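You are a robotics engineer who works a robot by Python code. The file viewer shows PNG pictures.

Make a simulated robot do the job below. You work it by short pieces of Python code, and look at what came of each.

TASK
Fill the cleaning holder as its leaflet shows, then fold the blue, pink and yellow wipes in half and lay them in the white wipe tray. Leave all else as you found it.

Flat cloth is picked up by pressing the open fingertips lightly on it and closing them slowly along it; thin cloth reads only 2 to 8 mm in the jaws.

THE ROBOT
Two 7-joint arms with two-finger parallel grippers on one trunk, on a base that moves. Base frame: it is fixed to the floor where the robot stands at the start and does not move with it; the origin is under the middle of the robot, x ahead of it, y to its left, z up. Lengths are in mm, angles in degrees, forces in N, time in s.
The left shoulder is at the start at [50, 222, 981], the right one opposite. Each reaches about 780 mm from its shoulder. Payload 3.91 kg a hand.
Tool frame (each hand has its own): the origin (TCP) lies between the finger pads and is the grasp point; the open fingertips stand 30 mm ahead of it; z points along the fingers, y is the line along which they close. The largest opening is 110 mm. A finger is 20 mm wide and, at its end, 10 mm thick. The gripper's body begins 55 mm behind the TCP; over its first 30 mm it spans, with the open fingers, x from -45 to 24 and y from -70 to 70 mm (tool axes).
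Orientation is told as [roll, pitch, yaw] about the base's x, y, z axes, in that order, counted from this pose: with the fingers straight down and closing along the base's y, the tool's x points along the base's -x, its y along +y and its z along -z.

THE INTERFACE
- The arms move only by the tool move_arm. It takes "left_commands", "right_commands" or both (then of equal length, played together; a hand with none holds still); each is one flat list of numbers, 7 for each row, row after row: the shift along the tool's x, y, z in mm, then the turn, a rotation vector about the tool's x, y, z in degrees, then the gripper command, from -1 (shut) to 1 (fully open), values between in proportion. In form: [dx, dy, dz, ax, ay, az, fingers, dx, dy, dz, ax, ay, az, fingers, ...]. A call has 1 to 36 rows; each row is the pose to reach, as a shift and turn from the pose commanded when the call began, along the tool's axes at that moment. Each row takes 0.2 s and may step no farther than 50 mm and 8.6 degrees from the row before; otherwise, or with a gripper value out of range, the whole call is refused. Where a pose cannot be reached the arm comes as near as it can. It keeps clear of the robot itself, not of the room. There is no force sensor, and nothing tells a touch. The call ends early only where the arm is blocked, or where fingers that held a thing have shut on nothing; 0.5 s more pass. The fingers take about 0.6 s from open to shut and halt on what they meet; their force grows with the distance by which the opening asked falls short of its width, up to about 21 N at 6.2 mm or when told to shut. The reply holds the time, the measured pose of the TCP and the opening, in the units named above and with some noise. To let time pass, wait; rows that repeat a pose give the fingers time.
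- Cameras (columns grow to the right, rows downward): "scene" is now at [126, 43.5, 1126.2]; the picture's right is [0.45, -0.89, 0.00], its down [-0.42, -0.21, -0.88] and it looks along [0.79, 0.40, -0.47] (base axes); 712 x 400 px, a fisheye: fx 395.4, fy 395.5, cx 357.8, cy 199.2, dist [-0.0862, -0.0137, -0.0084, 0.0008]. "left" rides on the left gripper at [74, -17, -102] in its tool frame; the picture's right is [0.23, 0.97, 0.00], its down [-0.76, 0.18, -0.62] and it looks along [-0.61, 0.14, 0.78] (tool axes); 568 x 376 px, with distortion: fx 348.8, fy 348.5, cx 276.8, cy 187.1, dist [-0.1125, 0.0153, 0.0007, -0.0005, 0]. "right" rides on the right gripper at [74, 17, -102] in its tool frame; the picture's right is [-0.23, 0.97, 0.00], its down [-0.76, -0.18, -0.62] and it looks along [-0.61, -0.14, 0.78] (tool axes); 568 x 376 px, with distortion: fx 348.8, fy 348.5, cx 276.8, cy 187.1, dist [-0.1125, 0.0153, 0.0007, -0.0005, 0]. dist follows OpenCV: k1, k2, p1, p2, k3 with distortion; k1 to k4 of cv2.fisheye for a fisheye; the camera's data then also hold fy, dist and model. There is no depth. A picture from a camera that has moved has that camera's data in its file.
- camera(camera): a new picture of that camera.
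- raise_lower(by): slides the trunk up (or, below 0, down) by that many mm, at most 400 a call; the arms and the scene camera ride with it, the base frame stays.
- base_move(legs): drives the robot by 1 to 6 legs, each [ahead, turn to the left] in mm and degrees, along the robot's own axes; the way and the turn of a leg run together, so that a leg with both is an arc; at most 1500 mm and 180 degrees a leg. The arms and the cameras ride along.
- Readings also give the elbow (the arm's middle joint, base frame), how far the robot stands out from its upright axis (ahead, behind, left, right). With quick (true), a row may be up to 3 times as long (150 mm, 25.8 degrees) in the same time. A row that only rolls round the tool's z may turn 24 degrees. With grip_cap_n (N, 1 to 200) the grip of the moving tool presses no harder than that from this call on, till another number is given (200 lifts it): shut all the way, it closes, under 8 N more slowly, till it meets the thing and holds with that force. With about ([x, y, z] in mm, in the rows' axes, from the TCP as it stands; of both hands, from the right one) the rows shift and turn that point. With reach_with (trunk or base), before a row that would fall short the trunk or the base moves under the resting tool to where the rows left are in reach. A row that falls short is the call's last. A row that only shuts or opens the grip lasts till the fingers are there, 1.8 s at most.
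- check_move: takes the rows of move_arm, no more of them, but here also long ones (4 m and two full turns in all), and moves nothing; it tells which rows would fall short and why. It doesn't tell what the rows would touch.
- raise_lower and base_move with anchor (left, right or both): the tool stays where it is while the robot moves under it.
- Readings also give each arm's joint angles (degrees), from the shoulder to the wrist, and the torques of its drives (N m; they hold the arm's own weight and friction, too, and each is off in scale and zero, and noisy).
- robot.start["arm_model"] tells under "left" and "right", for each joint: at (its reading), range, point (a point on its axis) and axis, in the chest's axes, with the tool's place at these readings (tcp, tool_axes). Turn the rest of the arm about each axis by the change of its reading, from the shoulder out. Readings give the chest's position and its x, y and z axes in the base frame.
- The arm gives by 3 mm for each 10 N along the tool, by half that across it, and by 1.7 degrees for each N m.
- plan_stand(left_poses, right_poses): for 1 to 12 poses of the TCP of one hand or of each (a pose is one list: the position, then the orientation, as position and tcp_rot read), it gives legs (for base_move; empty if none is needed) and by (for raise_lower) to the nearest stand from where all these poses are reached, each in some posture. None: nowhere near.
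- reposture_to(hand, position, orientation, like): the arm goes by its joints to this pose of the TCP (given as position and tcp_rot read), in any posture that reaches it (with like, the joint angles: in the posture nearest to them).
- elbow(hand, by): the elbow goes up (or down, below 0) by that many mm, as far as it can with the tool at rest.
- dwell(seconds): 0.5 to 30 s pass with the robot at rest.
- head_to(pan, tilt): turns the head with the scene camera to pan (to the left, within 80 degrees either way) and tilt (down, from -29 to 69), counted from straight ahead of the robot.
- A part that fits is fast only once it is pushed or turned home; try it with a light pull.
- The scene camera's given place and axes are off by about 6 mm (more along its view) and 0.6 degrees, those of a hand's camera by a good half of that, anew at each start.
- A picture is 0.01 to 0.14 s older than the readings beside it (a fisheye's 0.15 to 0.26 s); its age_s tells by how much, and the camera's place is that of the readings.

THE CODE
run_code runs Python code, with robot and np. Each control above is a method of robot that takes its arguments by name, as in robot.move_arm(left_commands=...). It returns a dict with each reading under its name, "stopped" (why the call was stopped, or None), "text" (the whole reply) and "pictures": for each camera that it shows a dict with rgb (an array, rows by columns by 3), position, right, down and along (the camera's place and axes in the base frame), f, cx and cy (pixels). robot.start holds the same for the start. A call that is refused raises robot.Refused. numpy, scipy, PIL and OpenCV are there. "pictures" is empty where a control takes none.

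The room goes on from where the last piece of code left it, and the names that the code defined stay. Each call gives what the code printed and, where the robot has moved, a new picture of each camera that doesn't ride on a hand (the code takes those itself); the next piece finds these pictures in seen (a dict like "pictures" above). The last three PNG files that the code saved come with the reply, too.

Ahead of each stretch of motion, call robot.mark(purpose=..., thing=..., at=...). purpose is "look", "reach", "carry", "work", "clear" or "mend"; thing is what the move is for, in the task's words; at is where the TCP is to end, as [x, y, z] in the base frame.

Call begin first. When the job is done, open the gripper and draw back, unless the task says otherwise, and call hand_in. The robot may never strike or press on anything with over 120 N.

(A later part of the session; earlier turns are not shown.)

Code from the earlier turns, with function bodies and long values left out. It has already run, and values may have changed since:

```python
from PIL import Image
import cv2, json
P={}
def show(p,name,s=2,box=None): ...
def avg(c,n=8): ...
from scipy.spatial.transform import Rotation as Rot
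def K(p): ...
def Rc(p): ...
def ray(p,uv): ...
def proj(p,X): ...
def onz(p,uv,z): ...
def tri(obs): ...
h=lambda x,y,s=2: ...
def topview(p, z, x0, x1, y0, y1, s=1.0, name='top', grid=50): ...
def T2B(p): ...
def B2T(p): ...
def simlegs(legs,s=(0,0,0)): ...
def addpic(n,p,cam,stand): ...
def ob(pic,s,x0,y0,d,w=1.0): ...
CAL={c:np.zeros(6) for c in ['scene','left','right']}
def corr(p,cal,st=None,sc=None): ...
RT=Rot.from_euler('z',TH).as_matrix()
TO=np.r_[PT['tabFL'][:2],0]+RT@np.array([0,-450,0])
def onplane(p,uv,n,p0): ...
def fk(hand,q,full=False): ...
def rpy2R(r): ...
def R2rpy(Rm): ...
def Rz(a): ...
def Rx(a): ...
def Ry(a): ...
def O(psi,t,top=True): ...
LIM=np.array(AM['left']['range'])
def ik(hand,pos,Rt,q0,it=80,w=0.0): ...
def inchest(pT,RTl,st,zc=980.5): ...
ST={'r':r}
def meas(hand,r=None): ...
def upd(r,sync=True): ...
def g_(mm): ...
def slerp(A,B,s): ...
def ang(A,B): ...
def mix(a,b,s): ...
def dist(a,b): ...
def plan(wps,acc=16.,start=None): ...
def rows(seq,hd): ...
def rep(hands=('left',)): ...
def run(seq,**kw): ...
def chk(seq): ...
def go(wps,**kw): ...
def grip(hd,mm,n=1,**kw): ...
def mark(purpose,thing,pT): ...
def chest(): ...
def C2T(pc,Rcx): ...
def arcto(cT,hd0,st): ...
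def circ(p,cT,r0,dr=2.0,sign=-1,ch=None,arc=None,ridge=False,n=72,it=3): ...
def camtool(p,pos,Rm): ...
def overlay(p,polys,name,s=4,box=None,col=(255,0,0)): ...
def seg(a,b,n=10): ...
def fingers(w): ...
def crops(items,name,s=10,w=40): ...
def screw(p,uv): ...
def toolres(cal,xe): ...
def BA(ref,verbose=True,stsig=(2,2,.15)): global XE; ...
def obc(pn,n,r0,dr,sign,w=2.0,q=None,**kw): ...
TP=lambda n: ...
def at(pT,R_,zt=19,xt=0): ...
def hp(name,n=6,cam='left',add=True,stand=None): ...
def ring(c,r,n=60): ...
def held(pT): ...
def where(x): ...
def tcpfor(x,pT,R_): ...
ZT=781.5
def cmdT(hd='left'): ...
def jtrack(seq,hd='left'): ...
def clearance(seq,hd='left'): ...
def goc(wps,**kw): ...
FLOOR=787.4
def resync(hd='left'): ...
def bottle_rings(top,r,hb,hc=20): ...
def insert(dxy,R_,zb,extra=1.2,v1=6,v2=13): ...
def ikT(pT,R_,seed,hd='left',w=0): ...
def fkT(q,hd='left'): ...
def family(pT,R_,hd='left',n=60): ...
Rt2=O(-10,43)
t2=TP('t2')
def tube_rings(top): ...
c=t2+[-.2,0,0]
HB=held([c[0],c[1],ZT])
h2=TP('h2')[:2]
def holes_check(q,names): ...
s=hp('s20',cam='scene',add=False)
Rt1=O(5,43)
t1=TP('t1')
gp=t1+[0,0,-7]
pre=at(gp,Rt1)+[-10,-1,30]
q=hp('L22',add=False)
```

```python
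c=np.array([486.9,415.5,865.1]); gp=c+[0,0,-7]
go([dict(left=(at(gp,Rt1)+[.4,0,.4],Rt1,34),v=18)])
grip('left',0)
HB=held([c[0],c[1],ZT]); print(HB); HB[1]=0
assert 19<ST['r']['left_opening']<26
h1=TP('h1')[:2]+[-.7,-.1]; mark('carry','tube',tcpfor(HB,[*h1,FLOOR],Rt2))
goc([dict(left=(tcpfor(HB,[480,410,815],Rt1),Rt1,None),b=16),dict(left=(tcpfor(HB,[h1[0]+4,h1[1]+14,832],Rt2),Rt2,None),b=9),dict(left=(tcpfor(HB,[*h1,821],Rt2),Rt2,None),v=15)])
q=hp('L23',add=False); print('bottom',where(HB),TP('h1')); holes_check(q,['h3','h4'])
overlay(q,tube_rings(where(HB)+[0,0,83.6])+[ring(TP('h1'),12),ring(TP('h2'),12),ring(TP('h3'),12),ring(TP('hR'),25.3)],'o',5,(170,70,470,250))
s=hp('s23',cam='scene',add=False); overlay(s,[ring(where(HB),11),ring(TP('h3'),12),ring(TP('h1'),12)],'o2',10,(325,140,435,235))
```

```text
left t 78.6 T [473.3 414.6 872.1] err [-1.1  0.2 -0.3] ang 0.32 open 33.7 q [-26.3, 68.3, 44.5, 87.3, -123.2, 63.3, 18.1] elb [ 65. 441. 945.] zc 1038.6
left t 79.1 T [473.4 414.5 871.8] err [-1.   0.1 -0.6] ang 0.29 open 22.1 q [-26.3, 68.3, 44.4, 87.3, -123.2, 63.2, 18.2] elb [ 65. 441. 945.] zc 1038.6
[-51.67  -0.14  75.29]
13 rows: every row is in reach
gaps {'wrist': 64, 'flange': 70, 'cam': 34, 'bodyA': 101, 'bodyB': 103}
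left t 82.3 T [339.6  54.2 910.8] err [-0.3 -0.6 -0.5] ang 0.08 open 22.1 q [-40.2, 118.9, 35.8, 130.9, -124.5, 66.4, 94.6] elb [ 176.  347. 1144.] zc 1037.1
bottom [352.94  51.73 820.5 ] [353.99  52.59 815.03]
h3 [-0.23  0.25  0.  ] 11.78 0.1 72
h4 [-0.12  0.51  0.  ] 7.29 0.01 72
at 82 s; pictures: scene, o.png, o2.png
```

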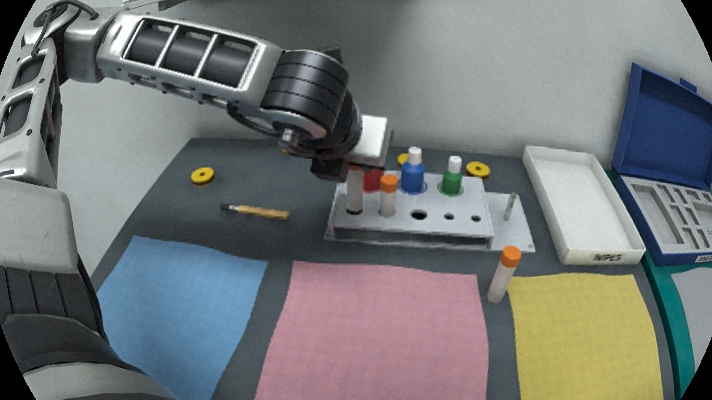

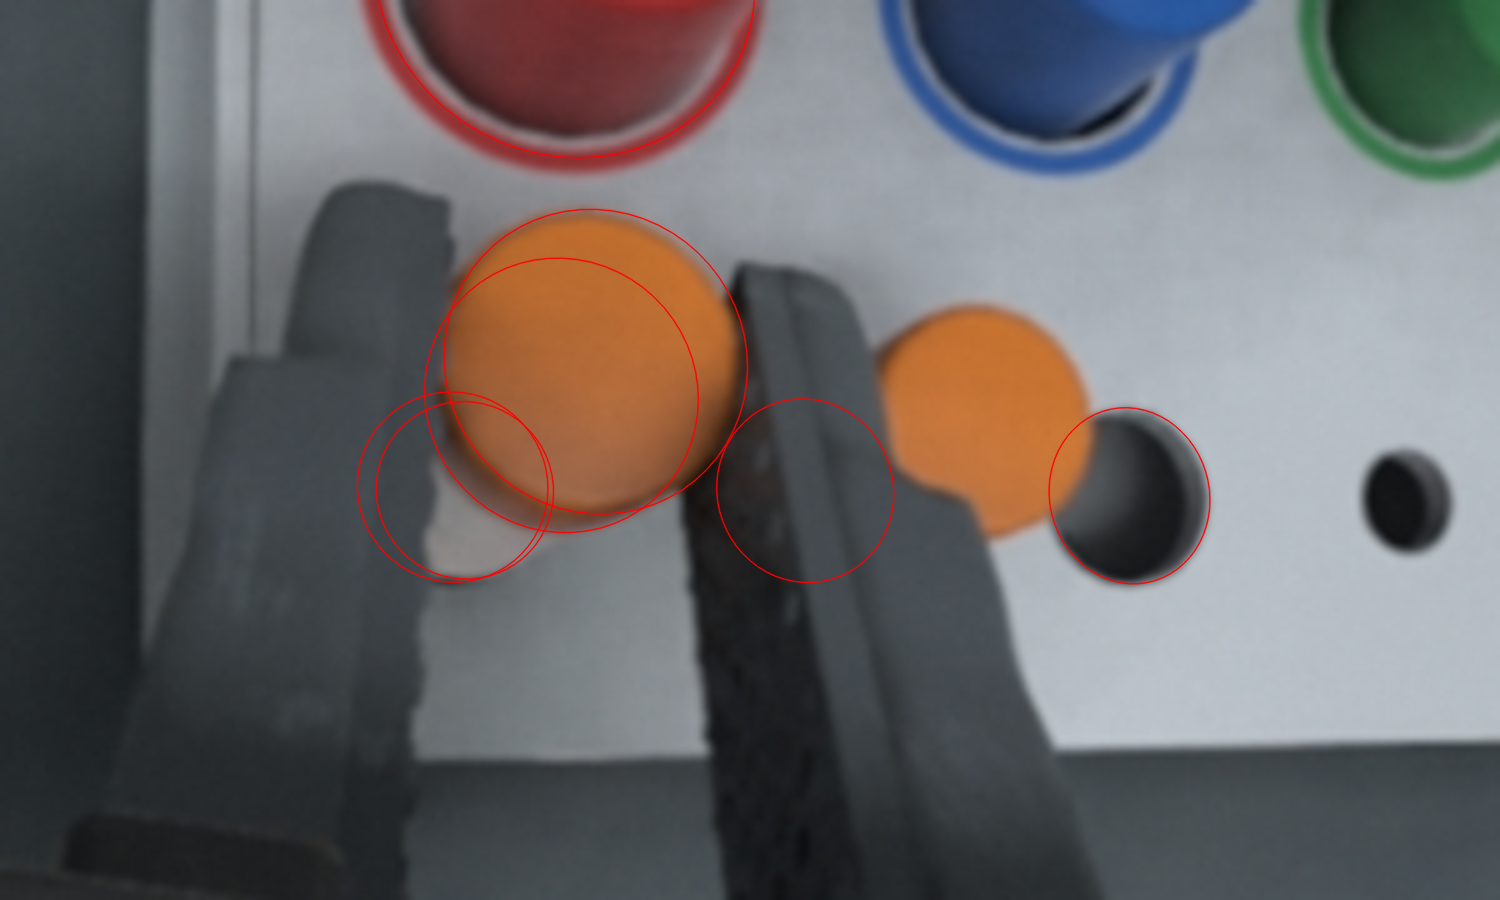

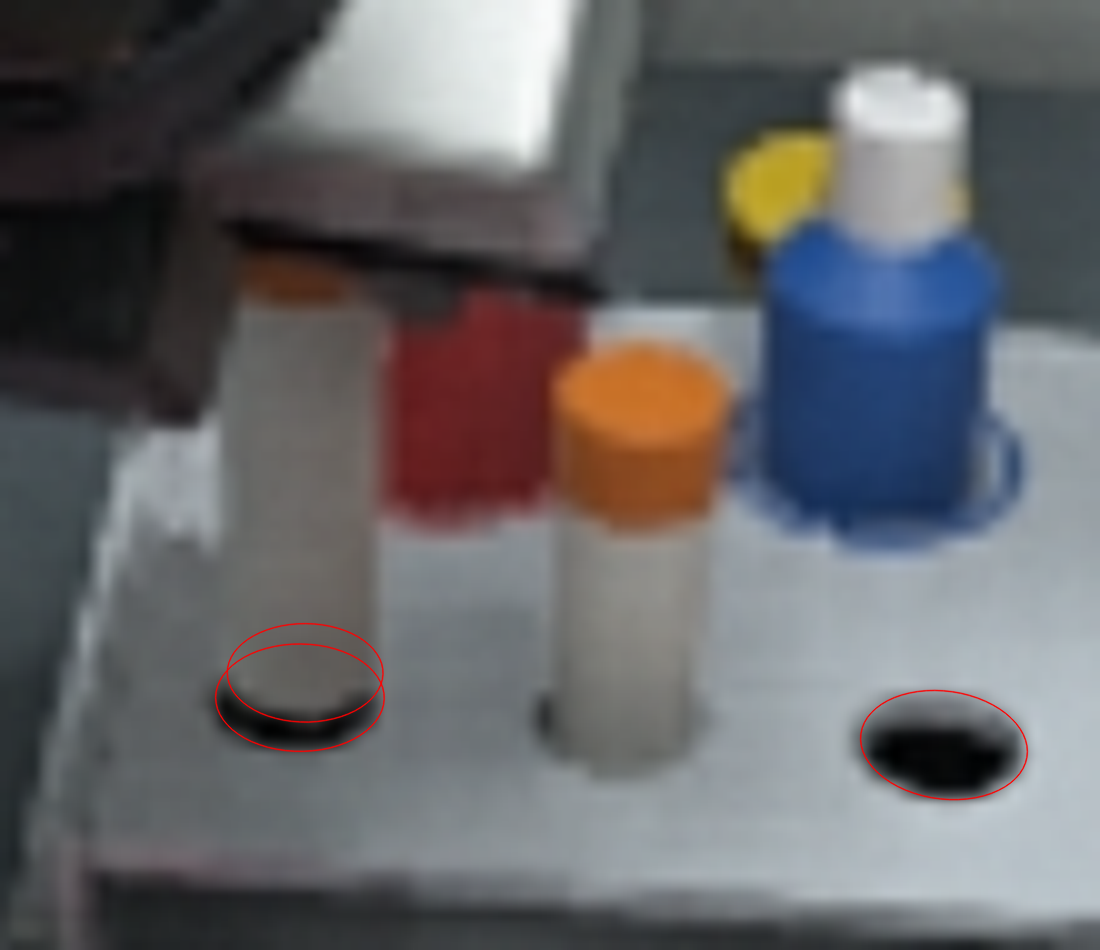

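```python
insert([.85,.45],Rt2,FLOOR)
q=hp('L24',add=False); overlay(q,tube_rings(where(HB)+[0,0,83.6])+[ring(TP('h1'),12)],'o',5,(170,70,470,250))
t3=TP('t3')
qc=np.array(ST['r']['left_joint angles'])
for Rt3 in (O(-25,43),O(-45,43),O(-30,30)):
    pre=at(t3+[0,0,-7],Rt3)+[-8,4,30]
    qq=qc.copy()
    for s_ in np.linspace(0,1,12): qq,e,_=ikT(cmdT()+[0,0,35]+(pre-cmdT()-[0,0,35])*s_,slerp(Rt2,Rt3,s_),qq)
    print(qq.round(0),e,fkT(qq)[2][3].round(0))
    chk(plan([dict(left=(cmdT()+[-18,3,36],Rt2,None)),dict(left=(pre,Rt3,None)),dict(left=(at(t3+[0,0,-7],Rt3),Rt3,None))]))
```

```text
left t 83.3 T [341.2  55.  877.7] err [ 0.4 -0.3  0.7] ang 0.18 open 22.1 q [-45.8, 119.6, 34.2, 130.5, -131.7, 64.5, 99.6] elb [ 186.  340. 1134.] zc 1037.1
bottom [354.66  52.58 787.42]
[ -65.  146.   69.  127. -122.   81.  110.] 50.996733347237225 [ 232.  195. 1139.]
10 rows: left hand would fall short: row 8, 9, 10 (row 8: joint 1, 2 at its end (1 is at the shoulder); short by 25.0 mm and 2.0 degrees; another posture of the arm reaches the last pose; with reach_with the robot looks for a place from which the rows are in reach)
[ -57.  146.   57.  130. -126.   57.   96.] 0.06218629704359967 [ 220.  204. 1167.]
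10 rows: every row is in reach
[ -65.  146.   71.  120. -106.   74.   92.] 26.365330249553146 [ 232.  195. 1140.]
10 rows: left hand would fall short: row 8, 9, 10 (row 8: joint 1, 2 at its end (1 is at the shoulder); short by 8.0 mm and 1.0 degrees; another posture of the arm reaches the last pose; with reach_with the robot looks for a place from which the rows are in reach)
at 83 s; pictures: scene, o.png
```

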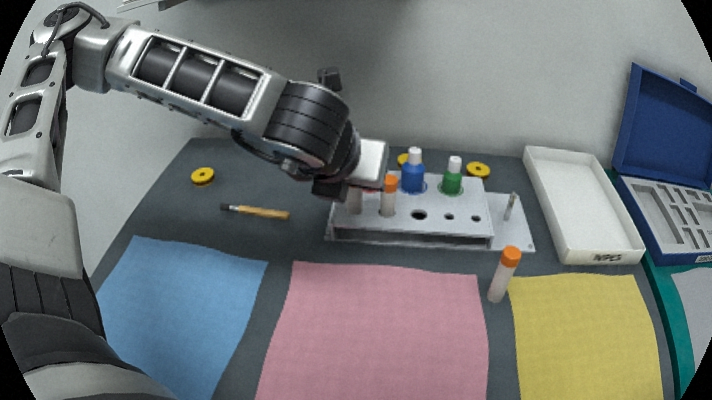

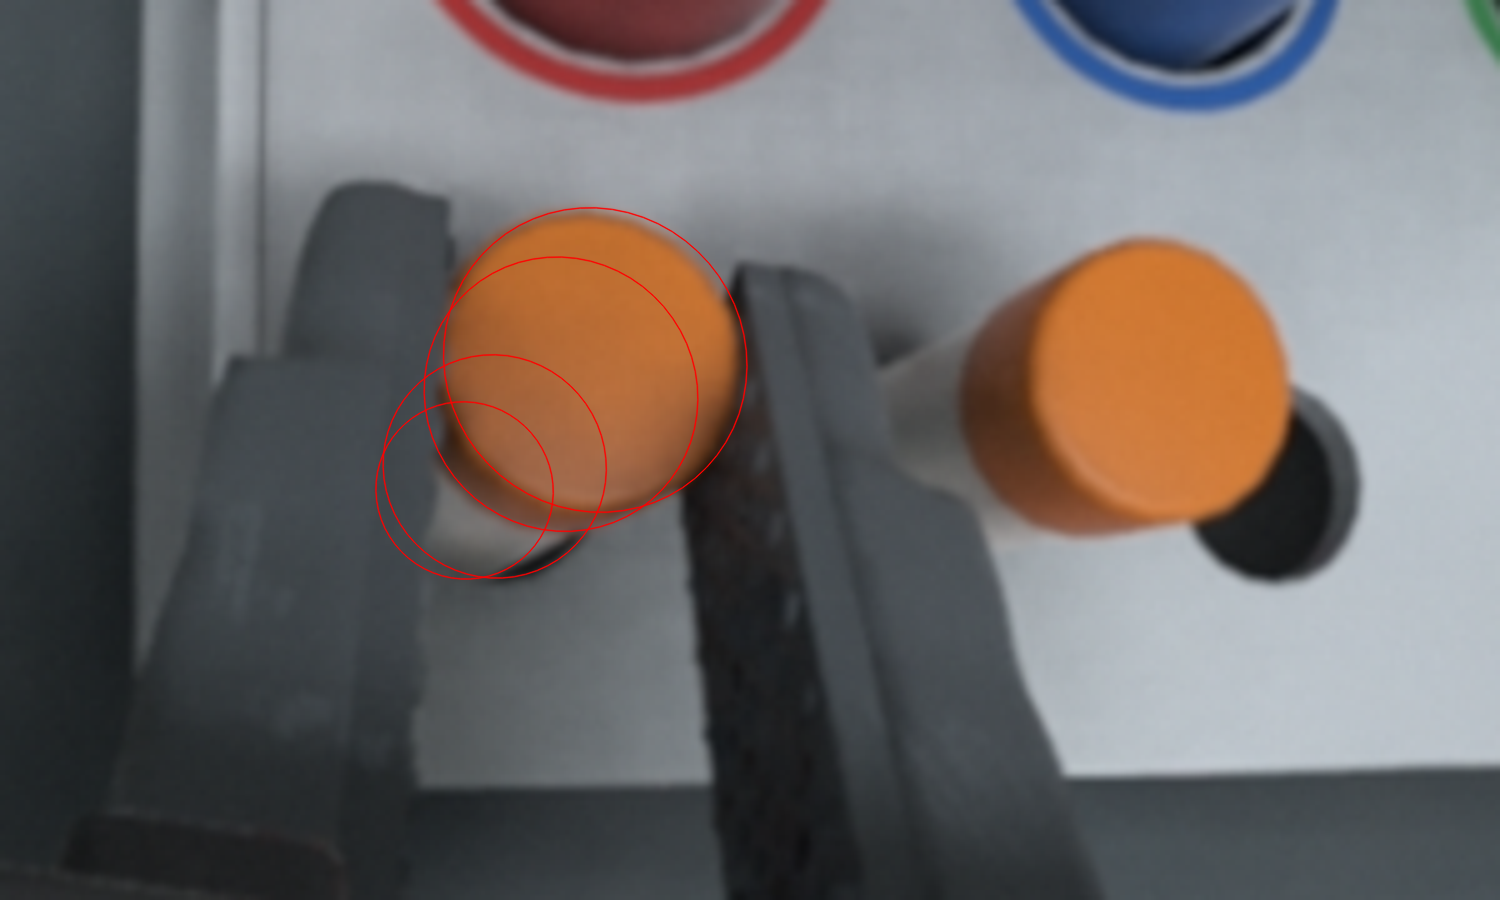

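```python
Rt3=O(-25,43); pre=at(t3+[0,0,-7],Rt3)+[-8,4,30]
for A in ([300,60,935],[290,110,930],[270,60,950]):
  qA,e,_=ikT(np.array(A,float),Rt2,qc)
  for B in (pre+[0,0,30],):
    fam=[q_ for q_ in family(B,Rt3,n=120) if q_[5]>0 and q_[4]<0 and 55<q_[0]<150 and q_[1]<100]
    fam=sorted(fam,key=lambda q:q[0]); fam=fam[::max(1,len(fam)//4)]
    for q_ in fam:
        path=[fkT(qA+(q_-qA)*s_) for s_ in np.linspace(0,1,21)]; X=np.array([p[0] for p in path]); E=np.array([p[2][3] for p in path])
        d=B-A; dev=np.linalg.norm(np.cross(X-A,d),axis=1).max()/np.linalg.norm(d)
        print(A,qA.round(0),'->',B.round(0),q_.round(0),'elb',E[-1].round(0),E[:,2].min().round(0),'dev',round(dev),X.min(0).round(0),X.max(0).round(0),end=' ')
        clearance([{'left':(T2B(p[0]),RT@p[1],0)} for p in path])
print(X.round(0))
```

```text
[300, 60, 935] [ -33.  117.   37.  139. -120.   73.   95.] -> [ 217. -135.  932.] [  71.   25.  -64.  126. -141.  114.   81.] elb [238. 147. 957.] 902.0 dev 76 [ 217. -135.  859.] [334. 165. 939.] gaps {'wrist': 160, 'flange': 147, 'cam': 86, 'bodyA': 150, 'bodyB': 159}
[300, 60, 935] [ -33.  117.   37.  139. -120.   73.   95.] -> [ 217. -135.  932.] [  71.   26.  -64.  126. -141.  114.   81.] elb [238. 147. 957.] 902.0 dev 76 [ 217. -135.  859.] [334. 165. 939.] gaps {'wrist': 160, 'flange': 147, 'cam': 86, 'bodyA': 150, 'bodyB': 159}
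[300, 60, 935] [ -33.  117.   37.  139. -120.   73.   95.] -> [ 217. -135.  932.] [  90.   30.  -83.  126. -129.  101.   94.] elb [ 250.  165. 1041.] 941.0 dev 64 [ 217. -135.  871.] [329. 152. 939.] gaps {'wrist': 159, 'flange': 147, 'cam': 87, 'bodyA': 149, 'bodyB': 161}
[300, 60, 935] [ -33.  117.   37.  139. -120.   73.   95.] -> [ 217. -135.  932.] [ 104.   30.  -97.  126. -122.   91.  101.] elb [ 243.  169. 1101.] 958.0 dev 57 [ 217. -135.  879.] [326. 144. 938.] gaps {'wrist': 159, 'flange': 147, 'cam': 88, 'bodyA': 148, 'bodyB': 162}
[300, 60, 935] [ -33.  117.   37.  139. -120.   73.   95.] -> [ 217. -135.  932.] [ 140.   15. -132.  126. -108.   57.  117.] elb [ 154.  138. 1253.] 968.0 dev 56 [ 143. -170.  899.] [320. 118. 937.] gaps {'wrist': 162, 'flange': 150, 'cam': 91, 'bodyA': 149, 'bodyB': 165}
[290, 110, 930] [ -22.   97.   29.  143. -123.   80.   82.] -> [ 217. -135.  932.] [  71.   25.  -64.  126. -141.  114.   81.] elb [238. 147. 957.] 894.0 dev 69 [ 217. -135.  866.] [311. 142. 932.] gaps {'wrist': 178, 'flange': 169, 'cam': 106, 'bodyA': 177, 'bodyB': 176}
[290, 110, 930] [ -22.   97.   29.  143. -123.   80.   82.] -> [ 217. -135.  932.] [  71.   26.  -64.  126. -141.  114.   81.] elb [238. 147. 957.] 894.0 dev 69 [ 217. -135.  866.] [311. 142. 932.] gaps {'wrist': 178, 'flange': 169, 'cam': 106, 'bodyA': 177, 'bodyB': 176}
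[290, 110, 930] [ -22.   97.   29.  143. -123.   80.   82.] -> [ 217. -135.  932.] [  90.   30.  -83.  126. -129.  101.   94.] elb [ 250.  165. 1041.] 928.0 dev 57 [ 217. -135.  877.] [306. 133. 932.] gaps {'wrist': 177, 'flange': 170, 'cam': 107, 'bodyA': 177, 'bodyB': 176}
[290, 110, 930] [ -22.   97.   29.  143. -123.   80.   82.] -> [ 217. -135.  932.] [ 104.   30.  -97.  126. -122.   91.  101.] elb [ 243.  169. 1101.] 942.0 dev 50 [ 214. -135.  884.] [303. 127. 932.] gaps {'wrist': 177, 'flange': 171, 'cam': 108, 'bodyA': 177, 'bodyB': 176}
[290, 110, 930] [ -22.   97.   29.  143. -123.   80.   82.] -> [ 217. -135.  932.] [ 140.   15. -132.  126. -108.   57.  117.] elb [ 154.  138. 1253.] 946.0 dev 77 [ 127. -174.  900.] [298. 117. 933.] gaps {'wrist': 182, 'flange': 173, 'cam': 109, 'bodyA': 179, 'bodyB': 176}
[270, 60, 950] [ -30.  117.   39.  143. -115.   77.   98.] -> [ 217. -135.  932.] [  71.   25.  -64.  126. -141.  114.   81.] elb [238. 147. 957.] 905.0 dev 86 [ 217. -135.  872.] [319. 158. 956.] gaps {'wrist': 166, 'flange': 154, 'cam': 95, 'bodyA': 151, 'bodyB': 166}
[270, 60, 950] [ -30.  117.   39.  143. -115.   77.   98.] -> [ 217. -135.  932.] [  71.   26.  -64.  126. -141.  114.   81.] elb [238. 147. 957.] 905.0 dev 86 [ 217. -135.  872.] [319. 158. 956.] gaps {'wrist': 166, 'flange': 154, 'cam': 95, 'bodyA': 151, 'bodyB': 166}
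[270, 60, 950] [ -30.  117.   39.  143. -115.   77.   98.] -> [ 217. -135.  932.] [  90.   30.  -83.  126. -129.  101.   94.] elb [ 250.  165. 1041.] 944.0 dev 72 [ 217. -135.  884.] [313. 146. 955.] gaps {'wrist': 165, 'flange': 155, 'cam': 97, 'bodyA': 151, 'bodyB': 168}
[270, 60, 950] [ -30.  117.   39.  143. -115.   77.   98.] -> [ 217. -135.  932.] [ 104.   30.  -97.  126. -122.   91.  101.] elb [ 243.  169. 1101.] 962.0 dev 63 [ 217. -135.  893.] [309. 138. 955.] gaps {'wrist': 165, 'flange': 156, 'cam': 99, 'bodyA': 151, 'bodyB': 170}
[270, 60, 950] [ -30.  117.   39.  143. -115.   77.   98.] -> [ 217. -135.  932.] [ 140.   15. -132.  126. -108.   57.  117.] elb [ 154.  138. 1253.] 972.0 dev 67 [ 139. -167.  914.] [299. 112. 953.] gaps {'wrist': 170, 'flange': 160, 'cam': 103, 'bodyA': 153, 'bodyB': 175}
[[ 274.   60.  952.]
 [ 287.   85.  953.]
 [ 294.  103.  951.]
 [ 298.  112.  944.]
 [ 299.  111.  936.]
 [ 298.  101.  927.]
 [ 295.   83.  920.]
 [ 288.   56.  916.]
 [ 279.   25.  915.]
 [ 265.  -10.  918.]
 [ 248.  -45.  923.]
 [ 227.  -78.  929.]
 [ 204. -107.  934.]
 [ 181. -131.  936.]
 [ 160. -149.  935.]
 [ 146. -161.  930.]
 [ 139. -167.  924.]
 [ 143. -167.  917.]
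 [ 158. -161.  914.]
 [ 184. -151.  917.]
 [ 217. -135.  932.]]
at 83 s; pictures: none, as the robot has not moved
```

```python
mark('clear','tube',cmdT()+[-25,0,35])
grip('left',33)
mark('reach','tube',at(t3+[0,0,-7],Rt3))
A=np.array([275,85,945.]); RA=O(-15,35); B=pre+[0,0,25]
goc([dict(left=(cmdT()+[-18,3,34],Rt2,33),b=16),dict(left=(A,RA,44))])
qA=np.array(ST['r']['left_joint angles'])
q_,e,_=ikT(B,Rt3,[106,30,-99,126,-121,90,102]); print(q_,e)
path=[fkT(qA+(q_-qA)*s_) for s_ in np.linspace(0,1,21)]; X=np.array([p[0] for p in path]); print(X.min(0),X.max(0))
if X[:,0].max()<310 and X[:,2].min()>880:
    r=upd(robot.reposture_to(hand='left',position=[float(x) for x in T2B(B)],orientation=[float(x) for x in R2rpy(RT@Rt3)],like=[float(x) for x in q_])); rep()
    q=hp('L25',add=False); print(t3,circ(q,t3,11.6,3,-1,ch=[1,0,-1],arc=(-100,40)))
    overlay(q,tube_rings(t3),'o',8,(215,90,335,210))
```

```text
left t 83.9 T [341.1  55.1 876.5] err [ 0.3 -0.2 -0.5] ang 0.18 open 33.0 q [-46.0, 119.7, 34.1, 130.6, -131.9, 64.5, 99.8] elb [ 186.  339. 1134.] zc 1037.1
6 rows: every row is in reach
gaps {'wrist': 176, 'flange': 164, 'cam': 99, 'bodyA': 180, 'bodyB': 168}
left t 85.5 T [274.9  84.2 944.7] err [-0.1 -0.8 -0.3] ang 0.34 open 43.2 q [-23.4, 106.6, 35.1, 140.5, -106.4, 75.7, 78.6] elb [ 138.  400. 1119.] zc 1037.1
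[ 105.73   30.14  -99.13  126.17 -121.97   89.48  102.4 ] 3.0736396570946124e-05
[ 213.34 -134.61  891.18] [294.82 118.67 944.05]
left t 90.2 T [ 217.1 -134.7  927.2] err [0. 0. 0.] ang 0.0 open 43.2 q [105.6, 30.1, -99.1, 126.2, -122.1, 89.6, 102.2] elb [ 242.  168. 1107.] zc 1037.7
[ 237.22 -144.09  865.12] (array([ 236.34, -143.79,  865.12]), np.float64(11.67751286097369), np.float64(0.0061479388571719085), 72)
at 90 s; pictures: scene, o.png
```

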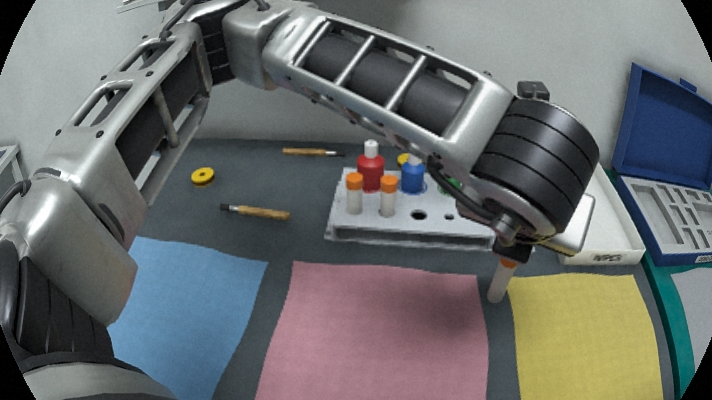

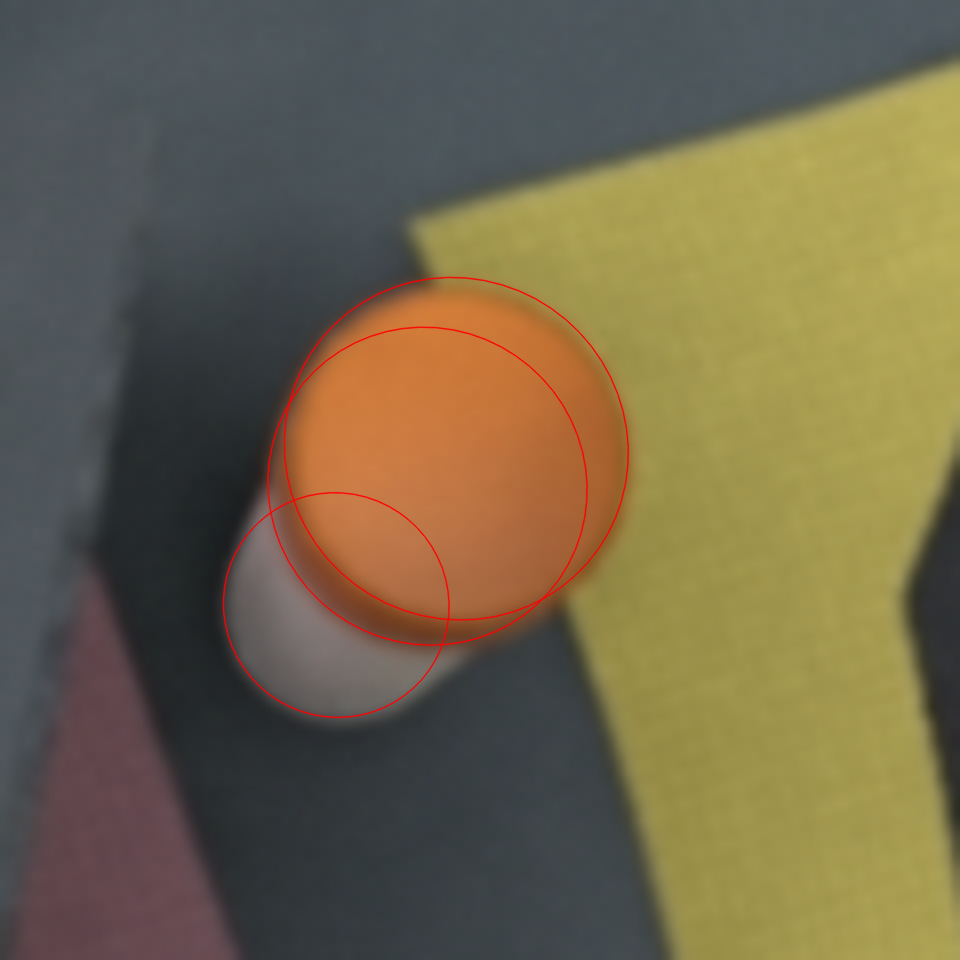

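```python
c=np.array([236.4,-143.85,865.1]); gp=c+[0,0,-7]
go([dict(left=(at(gp,Rt3)+[0,0,22],Rt3,40),b=10),dict(left=(at(gp,Rt3)+[0,0,.3],Rt3,34),v=18)])
grip('left',0)
HB=held([c[0],c[1],ZT]); print(HB); HB[1]=0
assert 19<ST['r']['left_opening']<26
R3=O(0,43)
h3=TP('h3')[:2]+[-.2,0]; mark('carry','tube',tcpfor(HB,[*h3,FLOOR],R3))
goc([dict(left=(tcpfor(HB,[238,-142,828],Rt3),Rt3,None),b=24),dict(left=(tcpfor(HB,[h3[0]-8,h3[1]-8,831],R3),R3,None),b=8),dict(left=(tcpfor(HB,[*h3,821],R3),R3,None),v=15)])
q=hp('L26',add=False); print('bottom',where(HB),TP('h3')); holes_check(q,['h5'])
print(circ(q,TP('hB'),22.3,2,-1,ridge=True,arc=(120,240)),TP('hB'))
overlay(q,tube_rings(where(HB)+[0,0,83.6])+[ring(TP('h4'),7.25),ring(TP('h5'),7.25),ring(TP('h3'),12),ring(TP('hB'),22.3)],'o',5,(170,70,470,250))
s=hp('s26',cam='scene',add=False); overlay(s,[ring(where(HB),11),ring(TP('h3'),12),ring(TP('h4'),7.25)],'o2',10,(375,140,485,235))
```

```text
left t 91.6 T [ 225.4 -138.5  871.8] err [ 0.8 -0.1 -0.5] ang 0.26 open 33.3 q [98.6, 29.4, -104.4, 124.7, -132.2, 86.7, 105.2] elb [ 248.  161. 1073.] zc 1037.6
left t 92.2 T [ 225.4 -138.5  871.9] err [ 0.8 -0.1 -0.4] ang 0.26 open 22.1 q [98.6, 29.4, -104.4, 124.7, -132.2, 86.7, 105.1] elb [ 248.  161. 1073.] zc 1037.6
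[-52.99   0.01  74.25]
8 rows: every row is in reach
gaps {'wrist': 162, 'flange': 149, 'cam': 86, 'bodyA': 166, 'bodyB': 161}
left t 94.3 T [342.4 -39.  910.5] err [ 0.3  0.4 -0.9] ang 0.22 open 22.1 q [104.0, 45.5, -104.1, 116.8, -125.3, 90.5, 102.4] elb [ 240.  246. 1087.] zc 1037.3
bottom [354.26 -39.24 820.06] [354.18 -39.41 815.05]
h5 [-0.22 -0.24  0.  ] 7.33 0.0 72
(array([421.18, -29.66, 815.09]), np.float64(21.725243325269616), np.float64(0.10517870718674516), 72) [422.37 -29.53 815.09]
at 94 s; pictures: scene, o.png, o2.png
```

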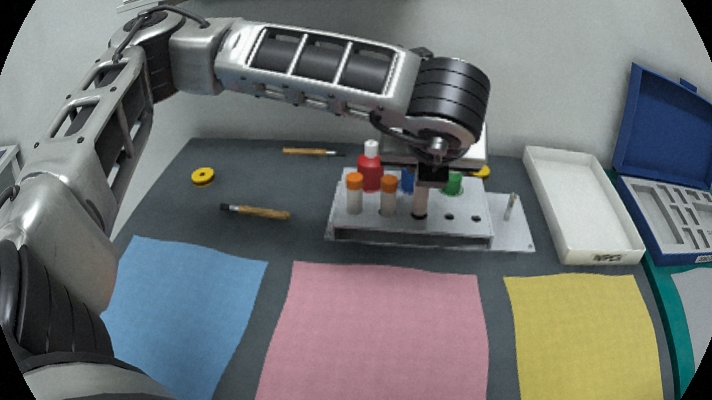

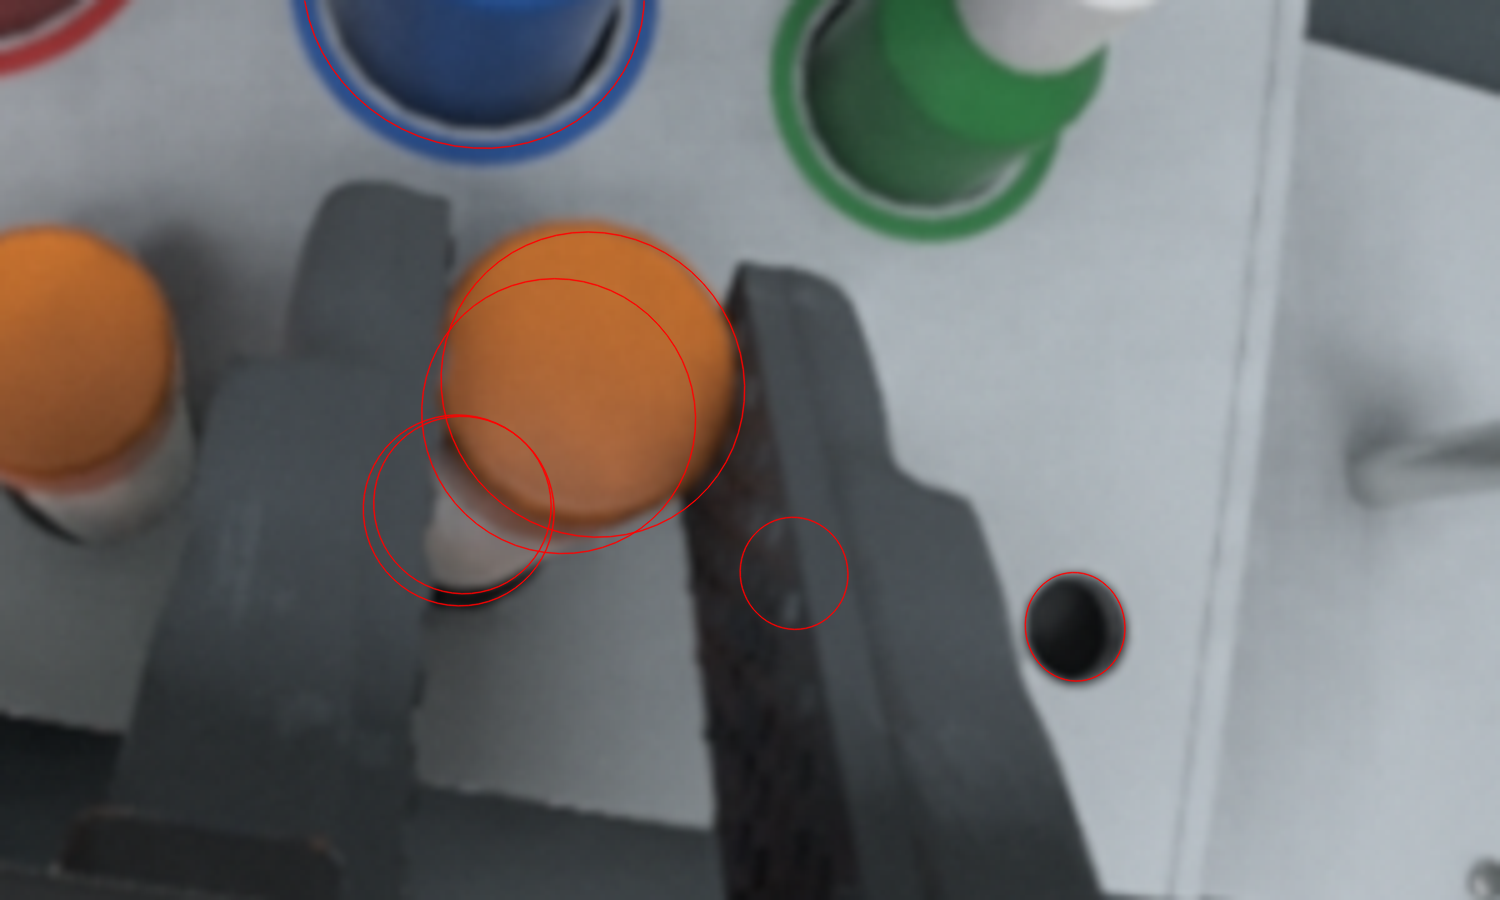

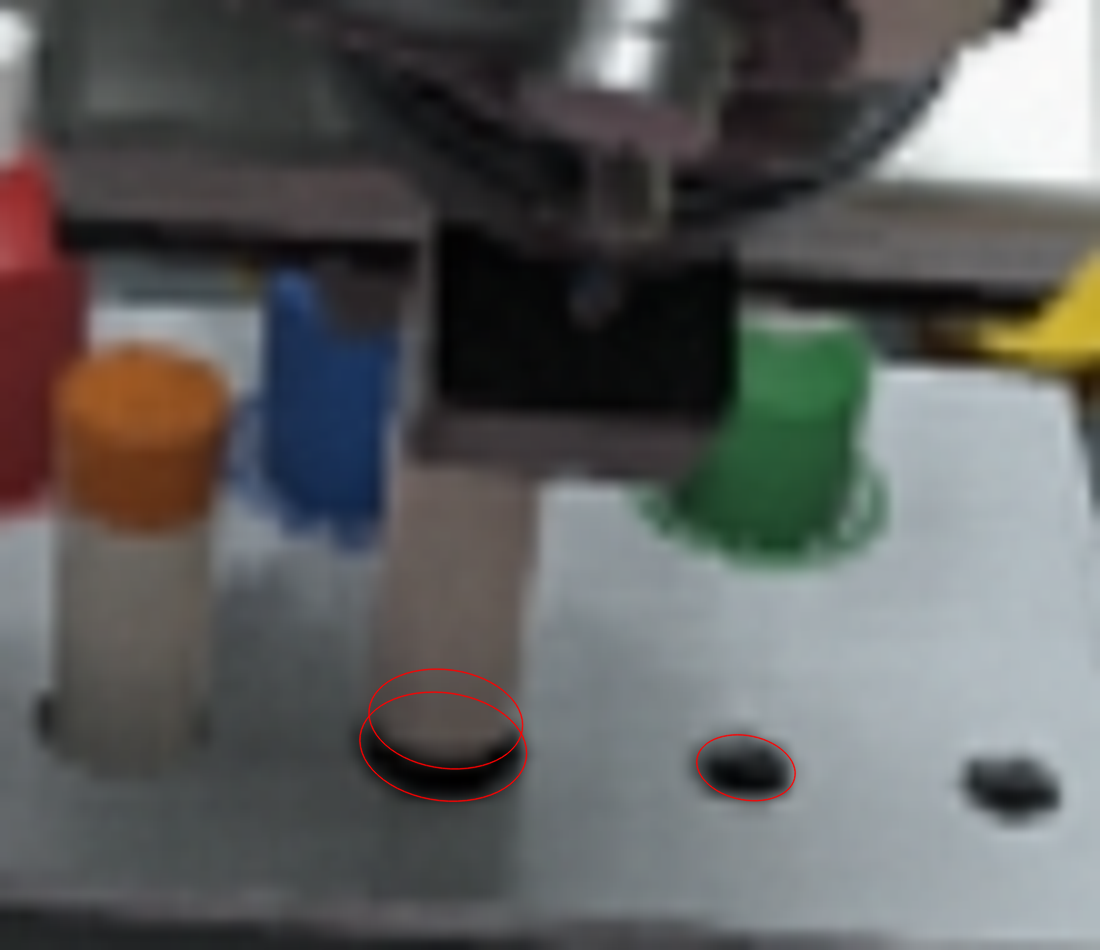

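```python
insert([-1.1,-.45],R3,FLOOR)
def tv(q,z,u0,u1,v0,v1,s=8,name='tv',grid=10):
    us=np.arange(u1,u0,-1/s); vs=np.arange(v1,v0,-1/s); UU,VV=np.meshgrid(us,vs,indexing='ij')
    uv=proj(q,np.c_[UU.ravel(),VV.ravel(),np.full(UU.size,z)]@RT.T+TO).astype(np.float32)
    im=cv2.remap(q['rgb'],uv[:,0].reshape(UU.shape),uv[:,1].reshape(UU.shape),cv2.INTER_CUBIC); raw=im.copy()
    if grid:
        for u in np.arange(np.ceil(u0/grid)*grid,u1,grid):
            y=int(round((u1-u)*s)); im[y:y+1]=(im[y:y+1]*.7+77).astype(np.uint8); cv2.putText(im,str(int(u)),(2,y-2),0,.4,(255,255,255),1)
        for v in np.arange(np.ceil(v0/grid)*grid,v1,grid):
            x=int(round((v1-v)*s)); im[:,x:x+1]=(im[:,x:x+1]*.7+77).astype(np.uint8); cv2.putText(im,str(int(v)),(x+2,12),0,.4,(255,255,255),1)
    if name: Image.fromarray(im).save(name+'.png')
    return raw
tv(corr(P['L6'],CAL['left']),788,340,385,140,285,10,'tv1'); tv(corr(P['L9'],CAL['left']),788,525,565,80,225,10,'tv2')
```

```text
left t 95.5 T [341.2 -40.2 877.9] err [ 0.2 -0.3  0.3] ang 0.31 open 22.1 q [100.0, 44.9, -106.0, 116.8, -130.0, 88.9, 105.3] elb [ 243.  242. 1071.] zc 1037.4
bottom [353.37 -40.22 787.5 ]
at 96 s; pictures: scene, tv1.png, tv2.png
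```

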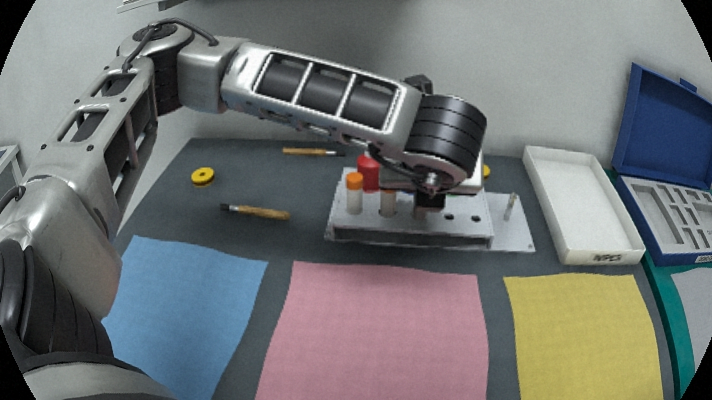

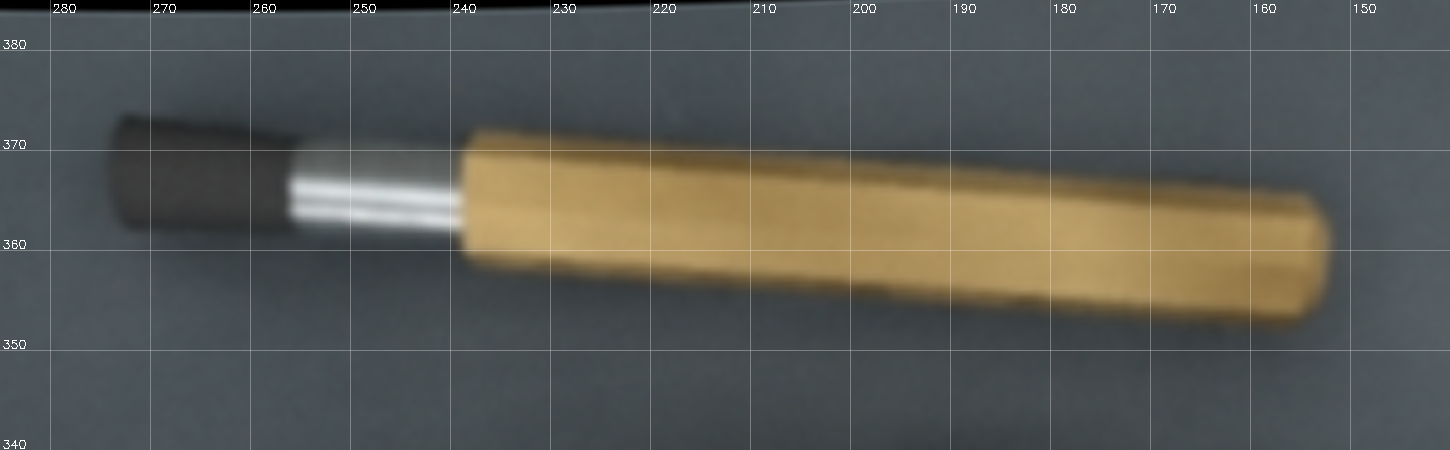

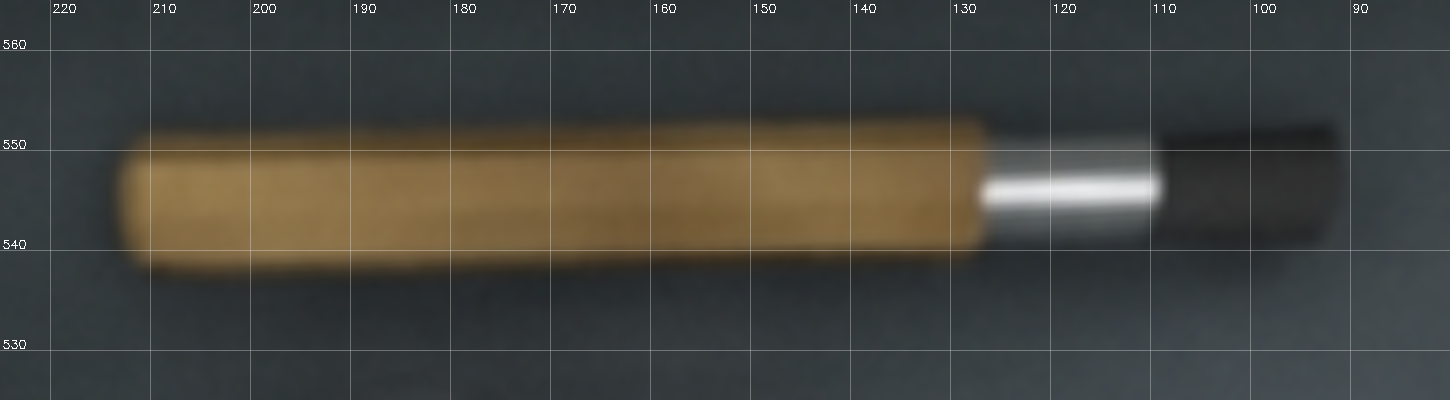

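```python
for n in ('h4','h5'):
  for psi in (-10,-20):
    for t in (65,72,80):
        R_=O(psi,t); pT=at([*TP(n)[:2],853],R_,25)
        fam=[q_ for q_ in family(pT,R_,n=60) if q_[5]>0 and q_[4]<0 and q_[0]>0 and q_[1]<100]
        if fam:
            fam=sorted(fam,key=lambda q:q[0]); print(n,psi,t,[ (f.round(0).tolist(),fkT(f)[2][3].round(0).tolist()) for f in (fam[0],fam[-1])])
        else: print(n,psi,t,'none')
```

```text
h4 -10 65 [([89.0, 39.0, -109.0, 120.0, -163.0, 94.0, 110.0], [249.0, 212.0, 1029.0]), ([89.0, 39.0, -109.0, 120.0, -163.0, 94.0, 110.0], [249.0, 212.0, 1029.0])]
h4 -10 72 [([102.0, 31.0, -129.0, 120.0, -163.0, 94.0, 127.0], [247.0, 173.0, 1080.0]), ([102.0, 31.0, -129.0, 120.0, -163.0, 94.0, 127.0], [247.0, 173.0, 1080.0])]
h4 -10 80 [([107.0, 20.0, -142.0, 119.0, -163.0, 98.0, 142.0], [237.0, 122.0, 1106.0]), ([107.0, 20.0, -142.0, 119.0, -163.0, 98.0, 142.0], [237.0, 122.0, 1106.0])]
h4 -20 65 [([117.0, 31.0, -142.0, 124.0, -160.0, 75.0, 131.0], [232.0, 184.0, 1142.0]), ([117.0, 31.0, -142.0, 124.0, -160.0, 75.0, 131.0], [232.0, 184.0, 1142.0])]
h4 -20 72 none
h4 -20 80 none
h5 -10 65 [([85.0, 33.0, -103.0, 113.0, -163.0, 95.0, 107.0], [249.0, 177.0, 1012.0]), ([86.0, 33.0, -104.0, 113.0, -163.0, 95.0, 107.0], [250.0, 177.0, 1013.0])]
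h5 -10 72 [([96.0, 27.0, -120.0, 113.0, -163.0, 95.0, 121.0], [248.0, 149.0, 1055.0]), ([96.0, 27.0, -120.0, 113.0, -163.0, 95.0, 121.0], [248.0, 149.0, 1055.0])]
h5 -10 80 [([102.0, 18.0, -134.0, 112.0, -163.0, 98.0, 135.0], [238.0, 108.0, 1083.0]), ([109.0, 11.0, -143.0, 112.0, -155.0, 95.0, 145.0], [221.0, 77.0, 1116.0])]
h5 -20 65 [([115.0, 23.0, -140.0, 118.0, -154.0, 74.0, 132.0], [229.0, 144.0, 1144.0]), ([115.0, 23.0, -140.0, 118.0, -154.0, 74.0, 132.0], [229.0, 144.0, 1144.0])]
h5 -20 72 [([113.0, 20.0, -143.0, 118.0, -161.0, 81.0, 139.0], [228.0, 126.0, 1136.0]), ([113.0, 20.0, -143.0, 118.0, -161.0, 81.0, 139.0], [228.0, 126.0, 1136.0])]
h5 -20 80 none
at 96 s; pictures: none, as the robot has not moved
```

```python
def swivel(pc,Rcx,seed,hd='left'):
    """walk the self-motion both ways with no limits; return joint sets and margins"""
    global LIM
    L0=LIM.copy(); LIM=np.array([[-400,400]]*7,float); LIM[3]=[2,170]
    q,e,_=ik(hd,pc,Rcx,seed); out=[]
    if e<.3:
        for sg in(1,-1):
            qq=q.copy(); prev=None
            for k in range(28):
                p_,Rm,pts,axs=fk(hd,qq,True); J=np.r_[np.cross(axs,p_-pts).T,axs.T*200]; n=np.linalg.svd(J)[2][-1]
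                if prev is None: n=n*np.sign(n[0])*sg
                elif n@prev<0: n=-n
                prev=n; qq,e,pts=ik(hd,pc,Rcx,qq+n*6,it=8)
                out.append((qq.copy(),np.min(np.r_[qq-L0[:,0],L0[:,1]-qq]),pts[3].copy()))
    LIM=L0
    return out
stc=(B2T(chest()[0])[0],B2T(chest()[0])[1],-29.66)
for zc in(1037,950):
  for psi in (10,0,-10):
    for t in (60,70,80):
        R_=O(psi,t); pT=at([*TP('h4')[:2],853],R_,25); pc,Rcx=inchest(pT,R_,stc,zc)
        o=swivel(pc,Rcx,[100,33,-115,120,-160,95,120]); b=max(o,key=lambda x:x[1])
        print(zc,psi,t,'margin',b[1].round(0),b[0].round(0),'elbow z',(b[2][2]+zc).round(0),'n ok',sum(x[1]>0 for x in o))
```

```text
1037 10 60 margin 20.0 [ 108.   20. -126.  108. -130.   95.  133.] elbow z 1115.0 n ok 18
1037 10 70 margin 15.0 [ 107.   14. -132.  108. -135.  100.  140.] elbow z 1112.0 n ok 14
1037 10 80 margin 9.0 [ 106.    8. -138.  105. -138.  106.  146.] elbow z 1103.0 n ok 9
1037 0 60 margin 23.0 [ 106.   28. -123.  115. -141.   92.  126.] elbow z 1099.0 n ok 17
1037 0 70 margin 16.0 [ 105.   22. -130.  115. -148.   98.  134.] elbow z 1099.0 n ok 11
1037 0 80 margin 10.0 [ 104.   16. -137.  113. -153.  105.  141.] elbow z 1093.0 n ok 7
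1037 -10 60 margin 17.0 [ 111.   31. -130.  120. -147.   82.  125.] elbow z 1120.0 n ok 16
1037 -10 70 margin 9.0 [ 111.   25. -137.  121. -155.   89.  135.] elbow z 1120.0 n ok 8
1037 -10 80 margin 2.0 [ 108.   18. -144.  119. -162.   97.  144.] elbow z 1113.0 n ok 3
950 10 60 margin 21.0 [ 122.   21. -124.  110. -120.   94.  126.] elbow z 1089.0 n ok 16
950 10 70 margin 17.0 [ 122.   16. -130.  112. -125.   98.  134.] elbow z 1092.0 n ok 14
950 10 80 margin 11.0 [ 121.   10. -136.  112. -130.  103.  141.] elbow z 1089.0 n ok 10
950 0 60 margin 24.0 [ 119.   30. -120.  117. -129.   91.  118.] elbow z 1071.0 n ok 22
950 0 70 margin 19.0 [ 120.   25. -127.  119. -137.   96.  127.] elbow z 1076.0 n ok 17
950 0 80 margin 13.0 [ 119.   19. -134.  119. -144.  101.  136.] elbow z 1077.0 n ok 11
950 -10 60 margin 22.0 [ 122.   35. -124.  122. -134.   82.  114.] elbow z 1075.0 n ok 24
950 -10 70 margin 17.0 [ 120.   32. -128.  125. -147.   89.  122.] elbow z 1068.0 n ok 16
950 -10 80 margin 9.0 [ 122.   24. -138.  125. -154.   94.  135.] elbow z 1083.0 n ok 9
at 96 s; pictures: none, as the robot has not moved
```

```python
BETA=16
def brush_pose(end,hdg,g=66,beta=BETA,tipz=782.3,alpha=0):
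    b=np.array([np.cos(np.radians(hdg)),np.sin(np.radians(hdg)),0]); R_=O(hdg-180,beta,False)
    if alpha: R_=Rot.from_rotvec(b*np.radians(alpha)).as_matrix()@R_
    c=np.array([end[0],end[1],788.2])+g*b
    low=min((R_@np.array([sx*10,sy*17,30]))[2] for sx in(1,-1) for sy in(1,-1))
    zt=((tipz-low)-c[2])/-R_[2,2]
    return at(c,R_,zt),R_,zt,b
def brush_lines(end,b,n1,r=6.5):
    n2=np.cross(b,n1); end=np.array(end); a=np.linspace(0,2*np.pi,30); out=[]
    for d,r_ in((0,4.8),(2,r),(86,r),(103.5,4.9),(121,5.6)): out.append((end+d*b+r_*(np.cos(a)[:,None]*n1+np.sin(a)[:,None]*n2))@RT.T+TO)
    return out
pg,Rp,zt,b1=brush_pose([359.1,152.3],85.9); print(pg,zt)
mark('clear','tube',cmdT()+[-25,0,35])
grip('left',33)
mark('reach','brush',pg)
goc([dict(left=(cmdT()+[-18,0,38],R3,33),b=16),dict(left=(np.array([335,110,915.]),slerp(R3,Rp,.55),36),b=45),dict(left=(pg+[0,0,32],Rp,36))])
q=hp('L27',add=False); overlay(q,brush_lines([359.1,152.3,788.2],b1,np.array([0,0,1.])),'o',4,(170,20,400,270))
```

```text
[364.35 225.48 813.89] 26.729687186004536
left t 96.1 T [341.3 -40.1 876.8] err [ 0.3 -0.2 -0.8] ang 0.38 open 33.3 q [99.9, 45.0, -105.9, 116.7, -129.6, 88.6, 105.1] elb [ 242.  242. 1071.] zc 1037.3
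18 rows: every row is in reach
gaps {'wrist': 48, 'flange': 83, 'cam': 81, 'bodyA': 91, 'bodyB': 145}
left t 100.2 T [363.7 225.5 844.6] err [-0.6  0.  -1.3] ang 0.39 open 36.3 q [93.4, 89.4, -95.3, 94.8, -76.1, 79.7, 119.6] elb [ 120.  427. 1036.] zc 1036.9
at 100 s; pictures: scene, o.png
```

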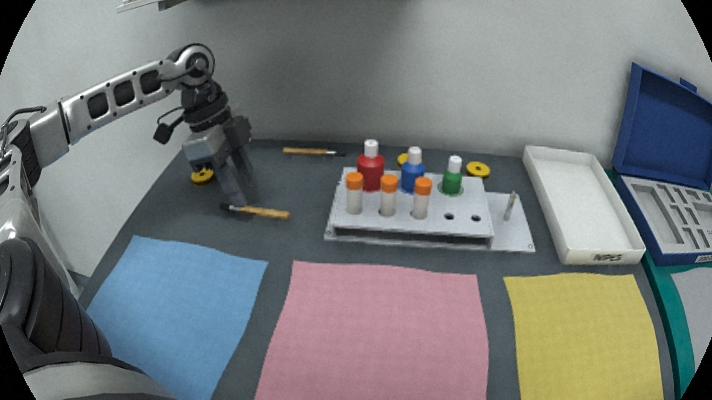

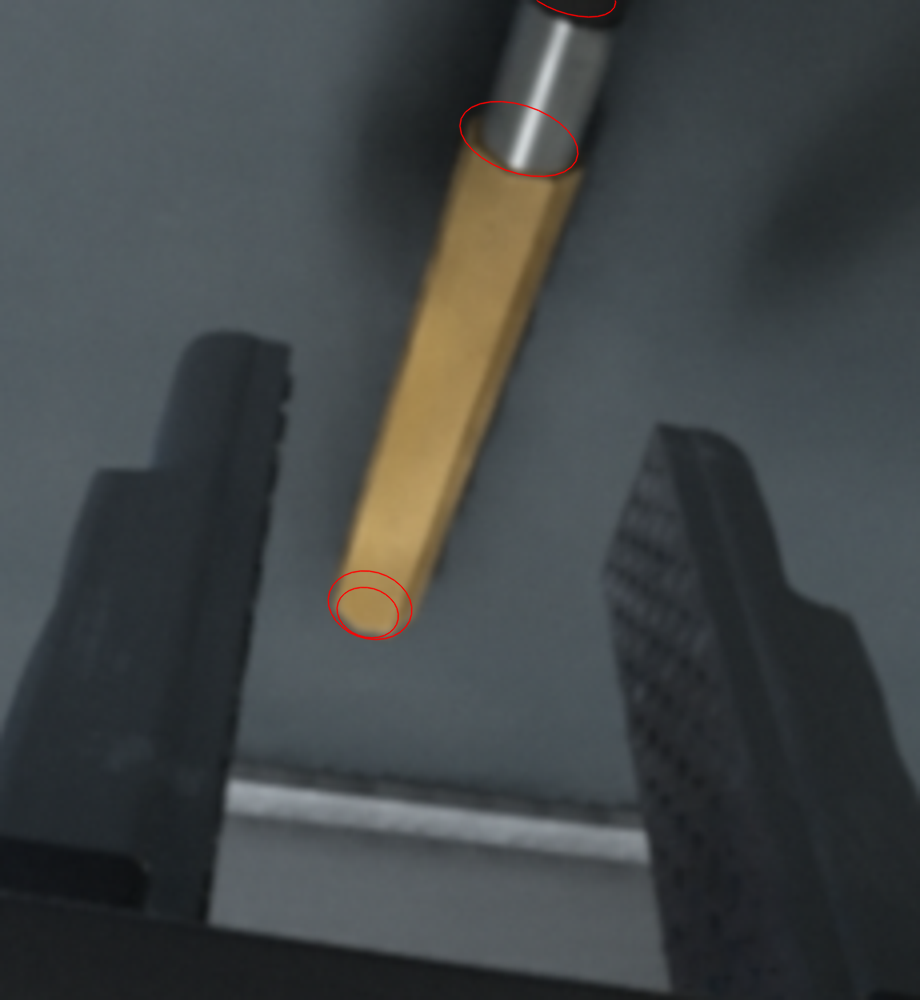

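```python
go([dict(left=(pg+[1.3,0,.9],Rp,24),v=14)])
q=hp('L28',add=False); E1=np.array([359.9,152.3,788.2]); overlay(q,brush_lines(E1,b1,np.array([0,0,1.])),'o1',4,(170,0,400,270))
grip('left',0)
q=hp('L29',add=False); overlay(q,brush_lines(E1,b1,np.array([0,0,1.])),'o',4,(170,0,400,270))
HB=held(E1); p_,R_=meas('left'); HAX=R_.T@RT@b1; print(HB,HAX)
```

```text
left t 101.2 T [365.  226.  812.6] err [-0.6  0.5 -2.2] ang 0.47 open 24.1 q [89.7, 88.5, -97.4, 93.6, -75.9, 74.3, 117.8] elb [ 124.  426. 1034.] zc 1036.9
left t 101.8 T [365.1 226.  812.8] err [-0.5  0.5 -2. ] ang 0.38 open 11.9 q [89.7, 88.5, -97.4, 93.5, -75.9, 74.4, 117.8] elb [ 124.  426. 1034.] zc 1036.9
[-63.97  -0.04  44.34] [ 0.96  0.   -0.28]
at 102 s; pictures: scene, o1.png, o.png
```

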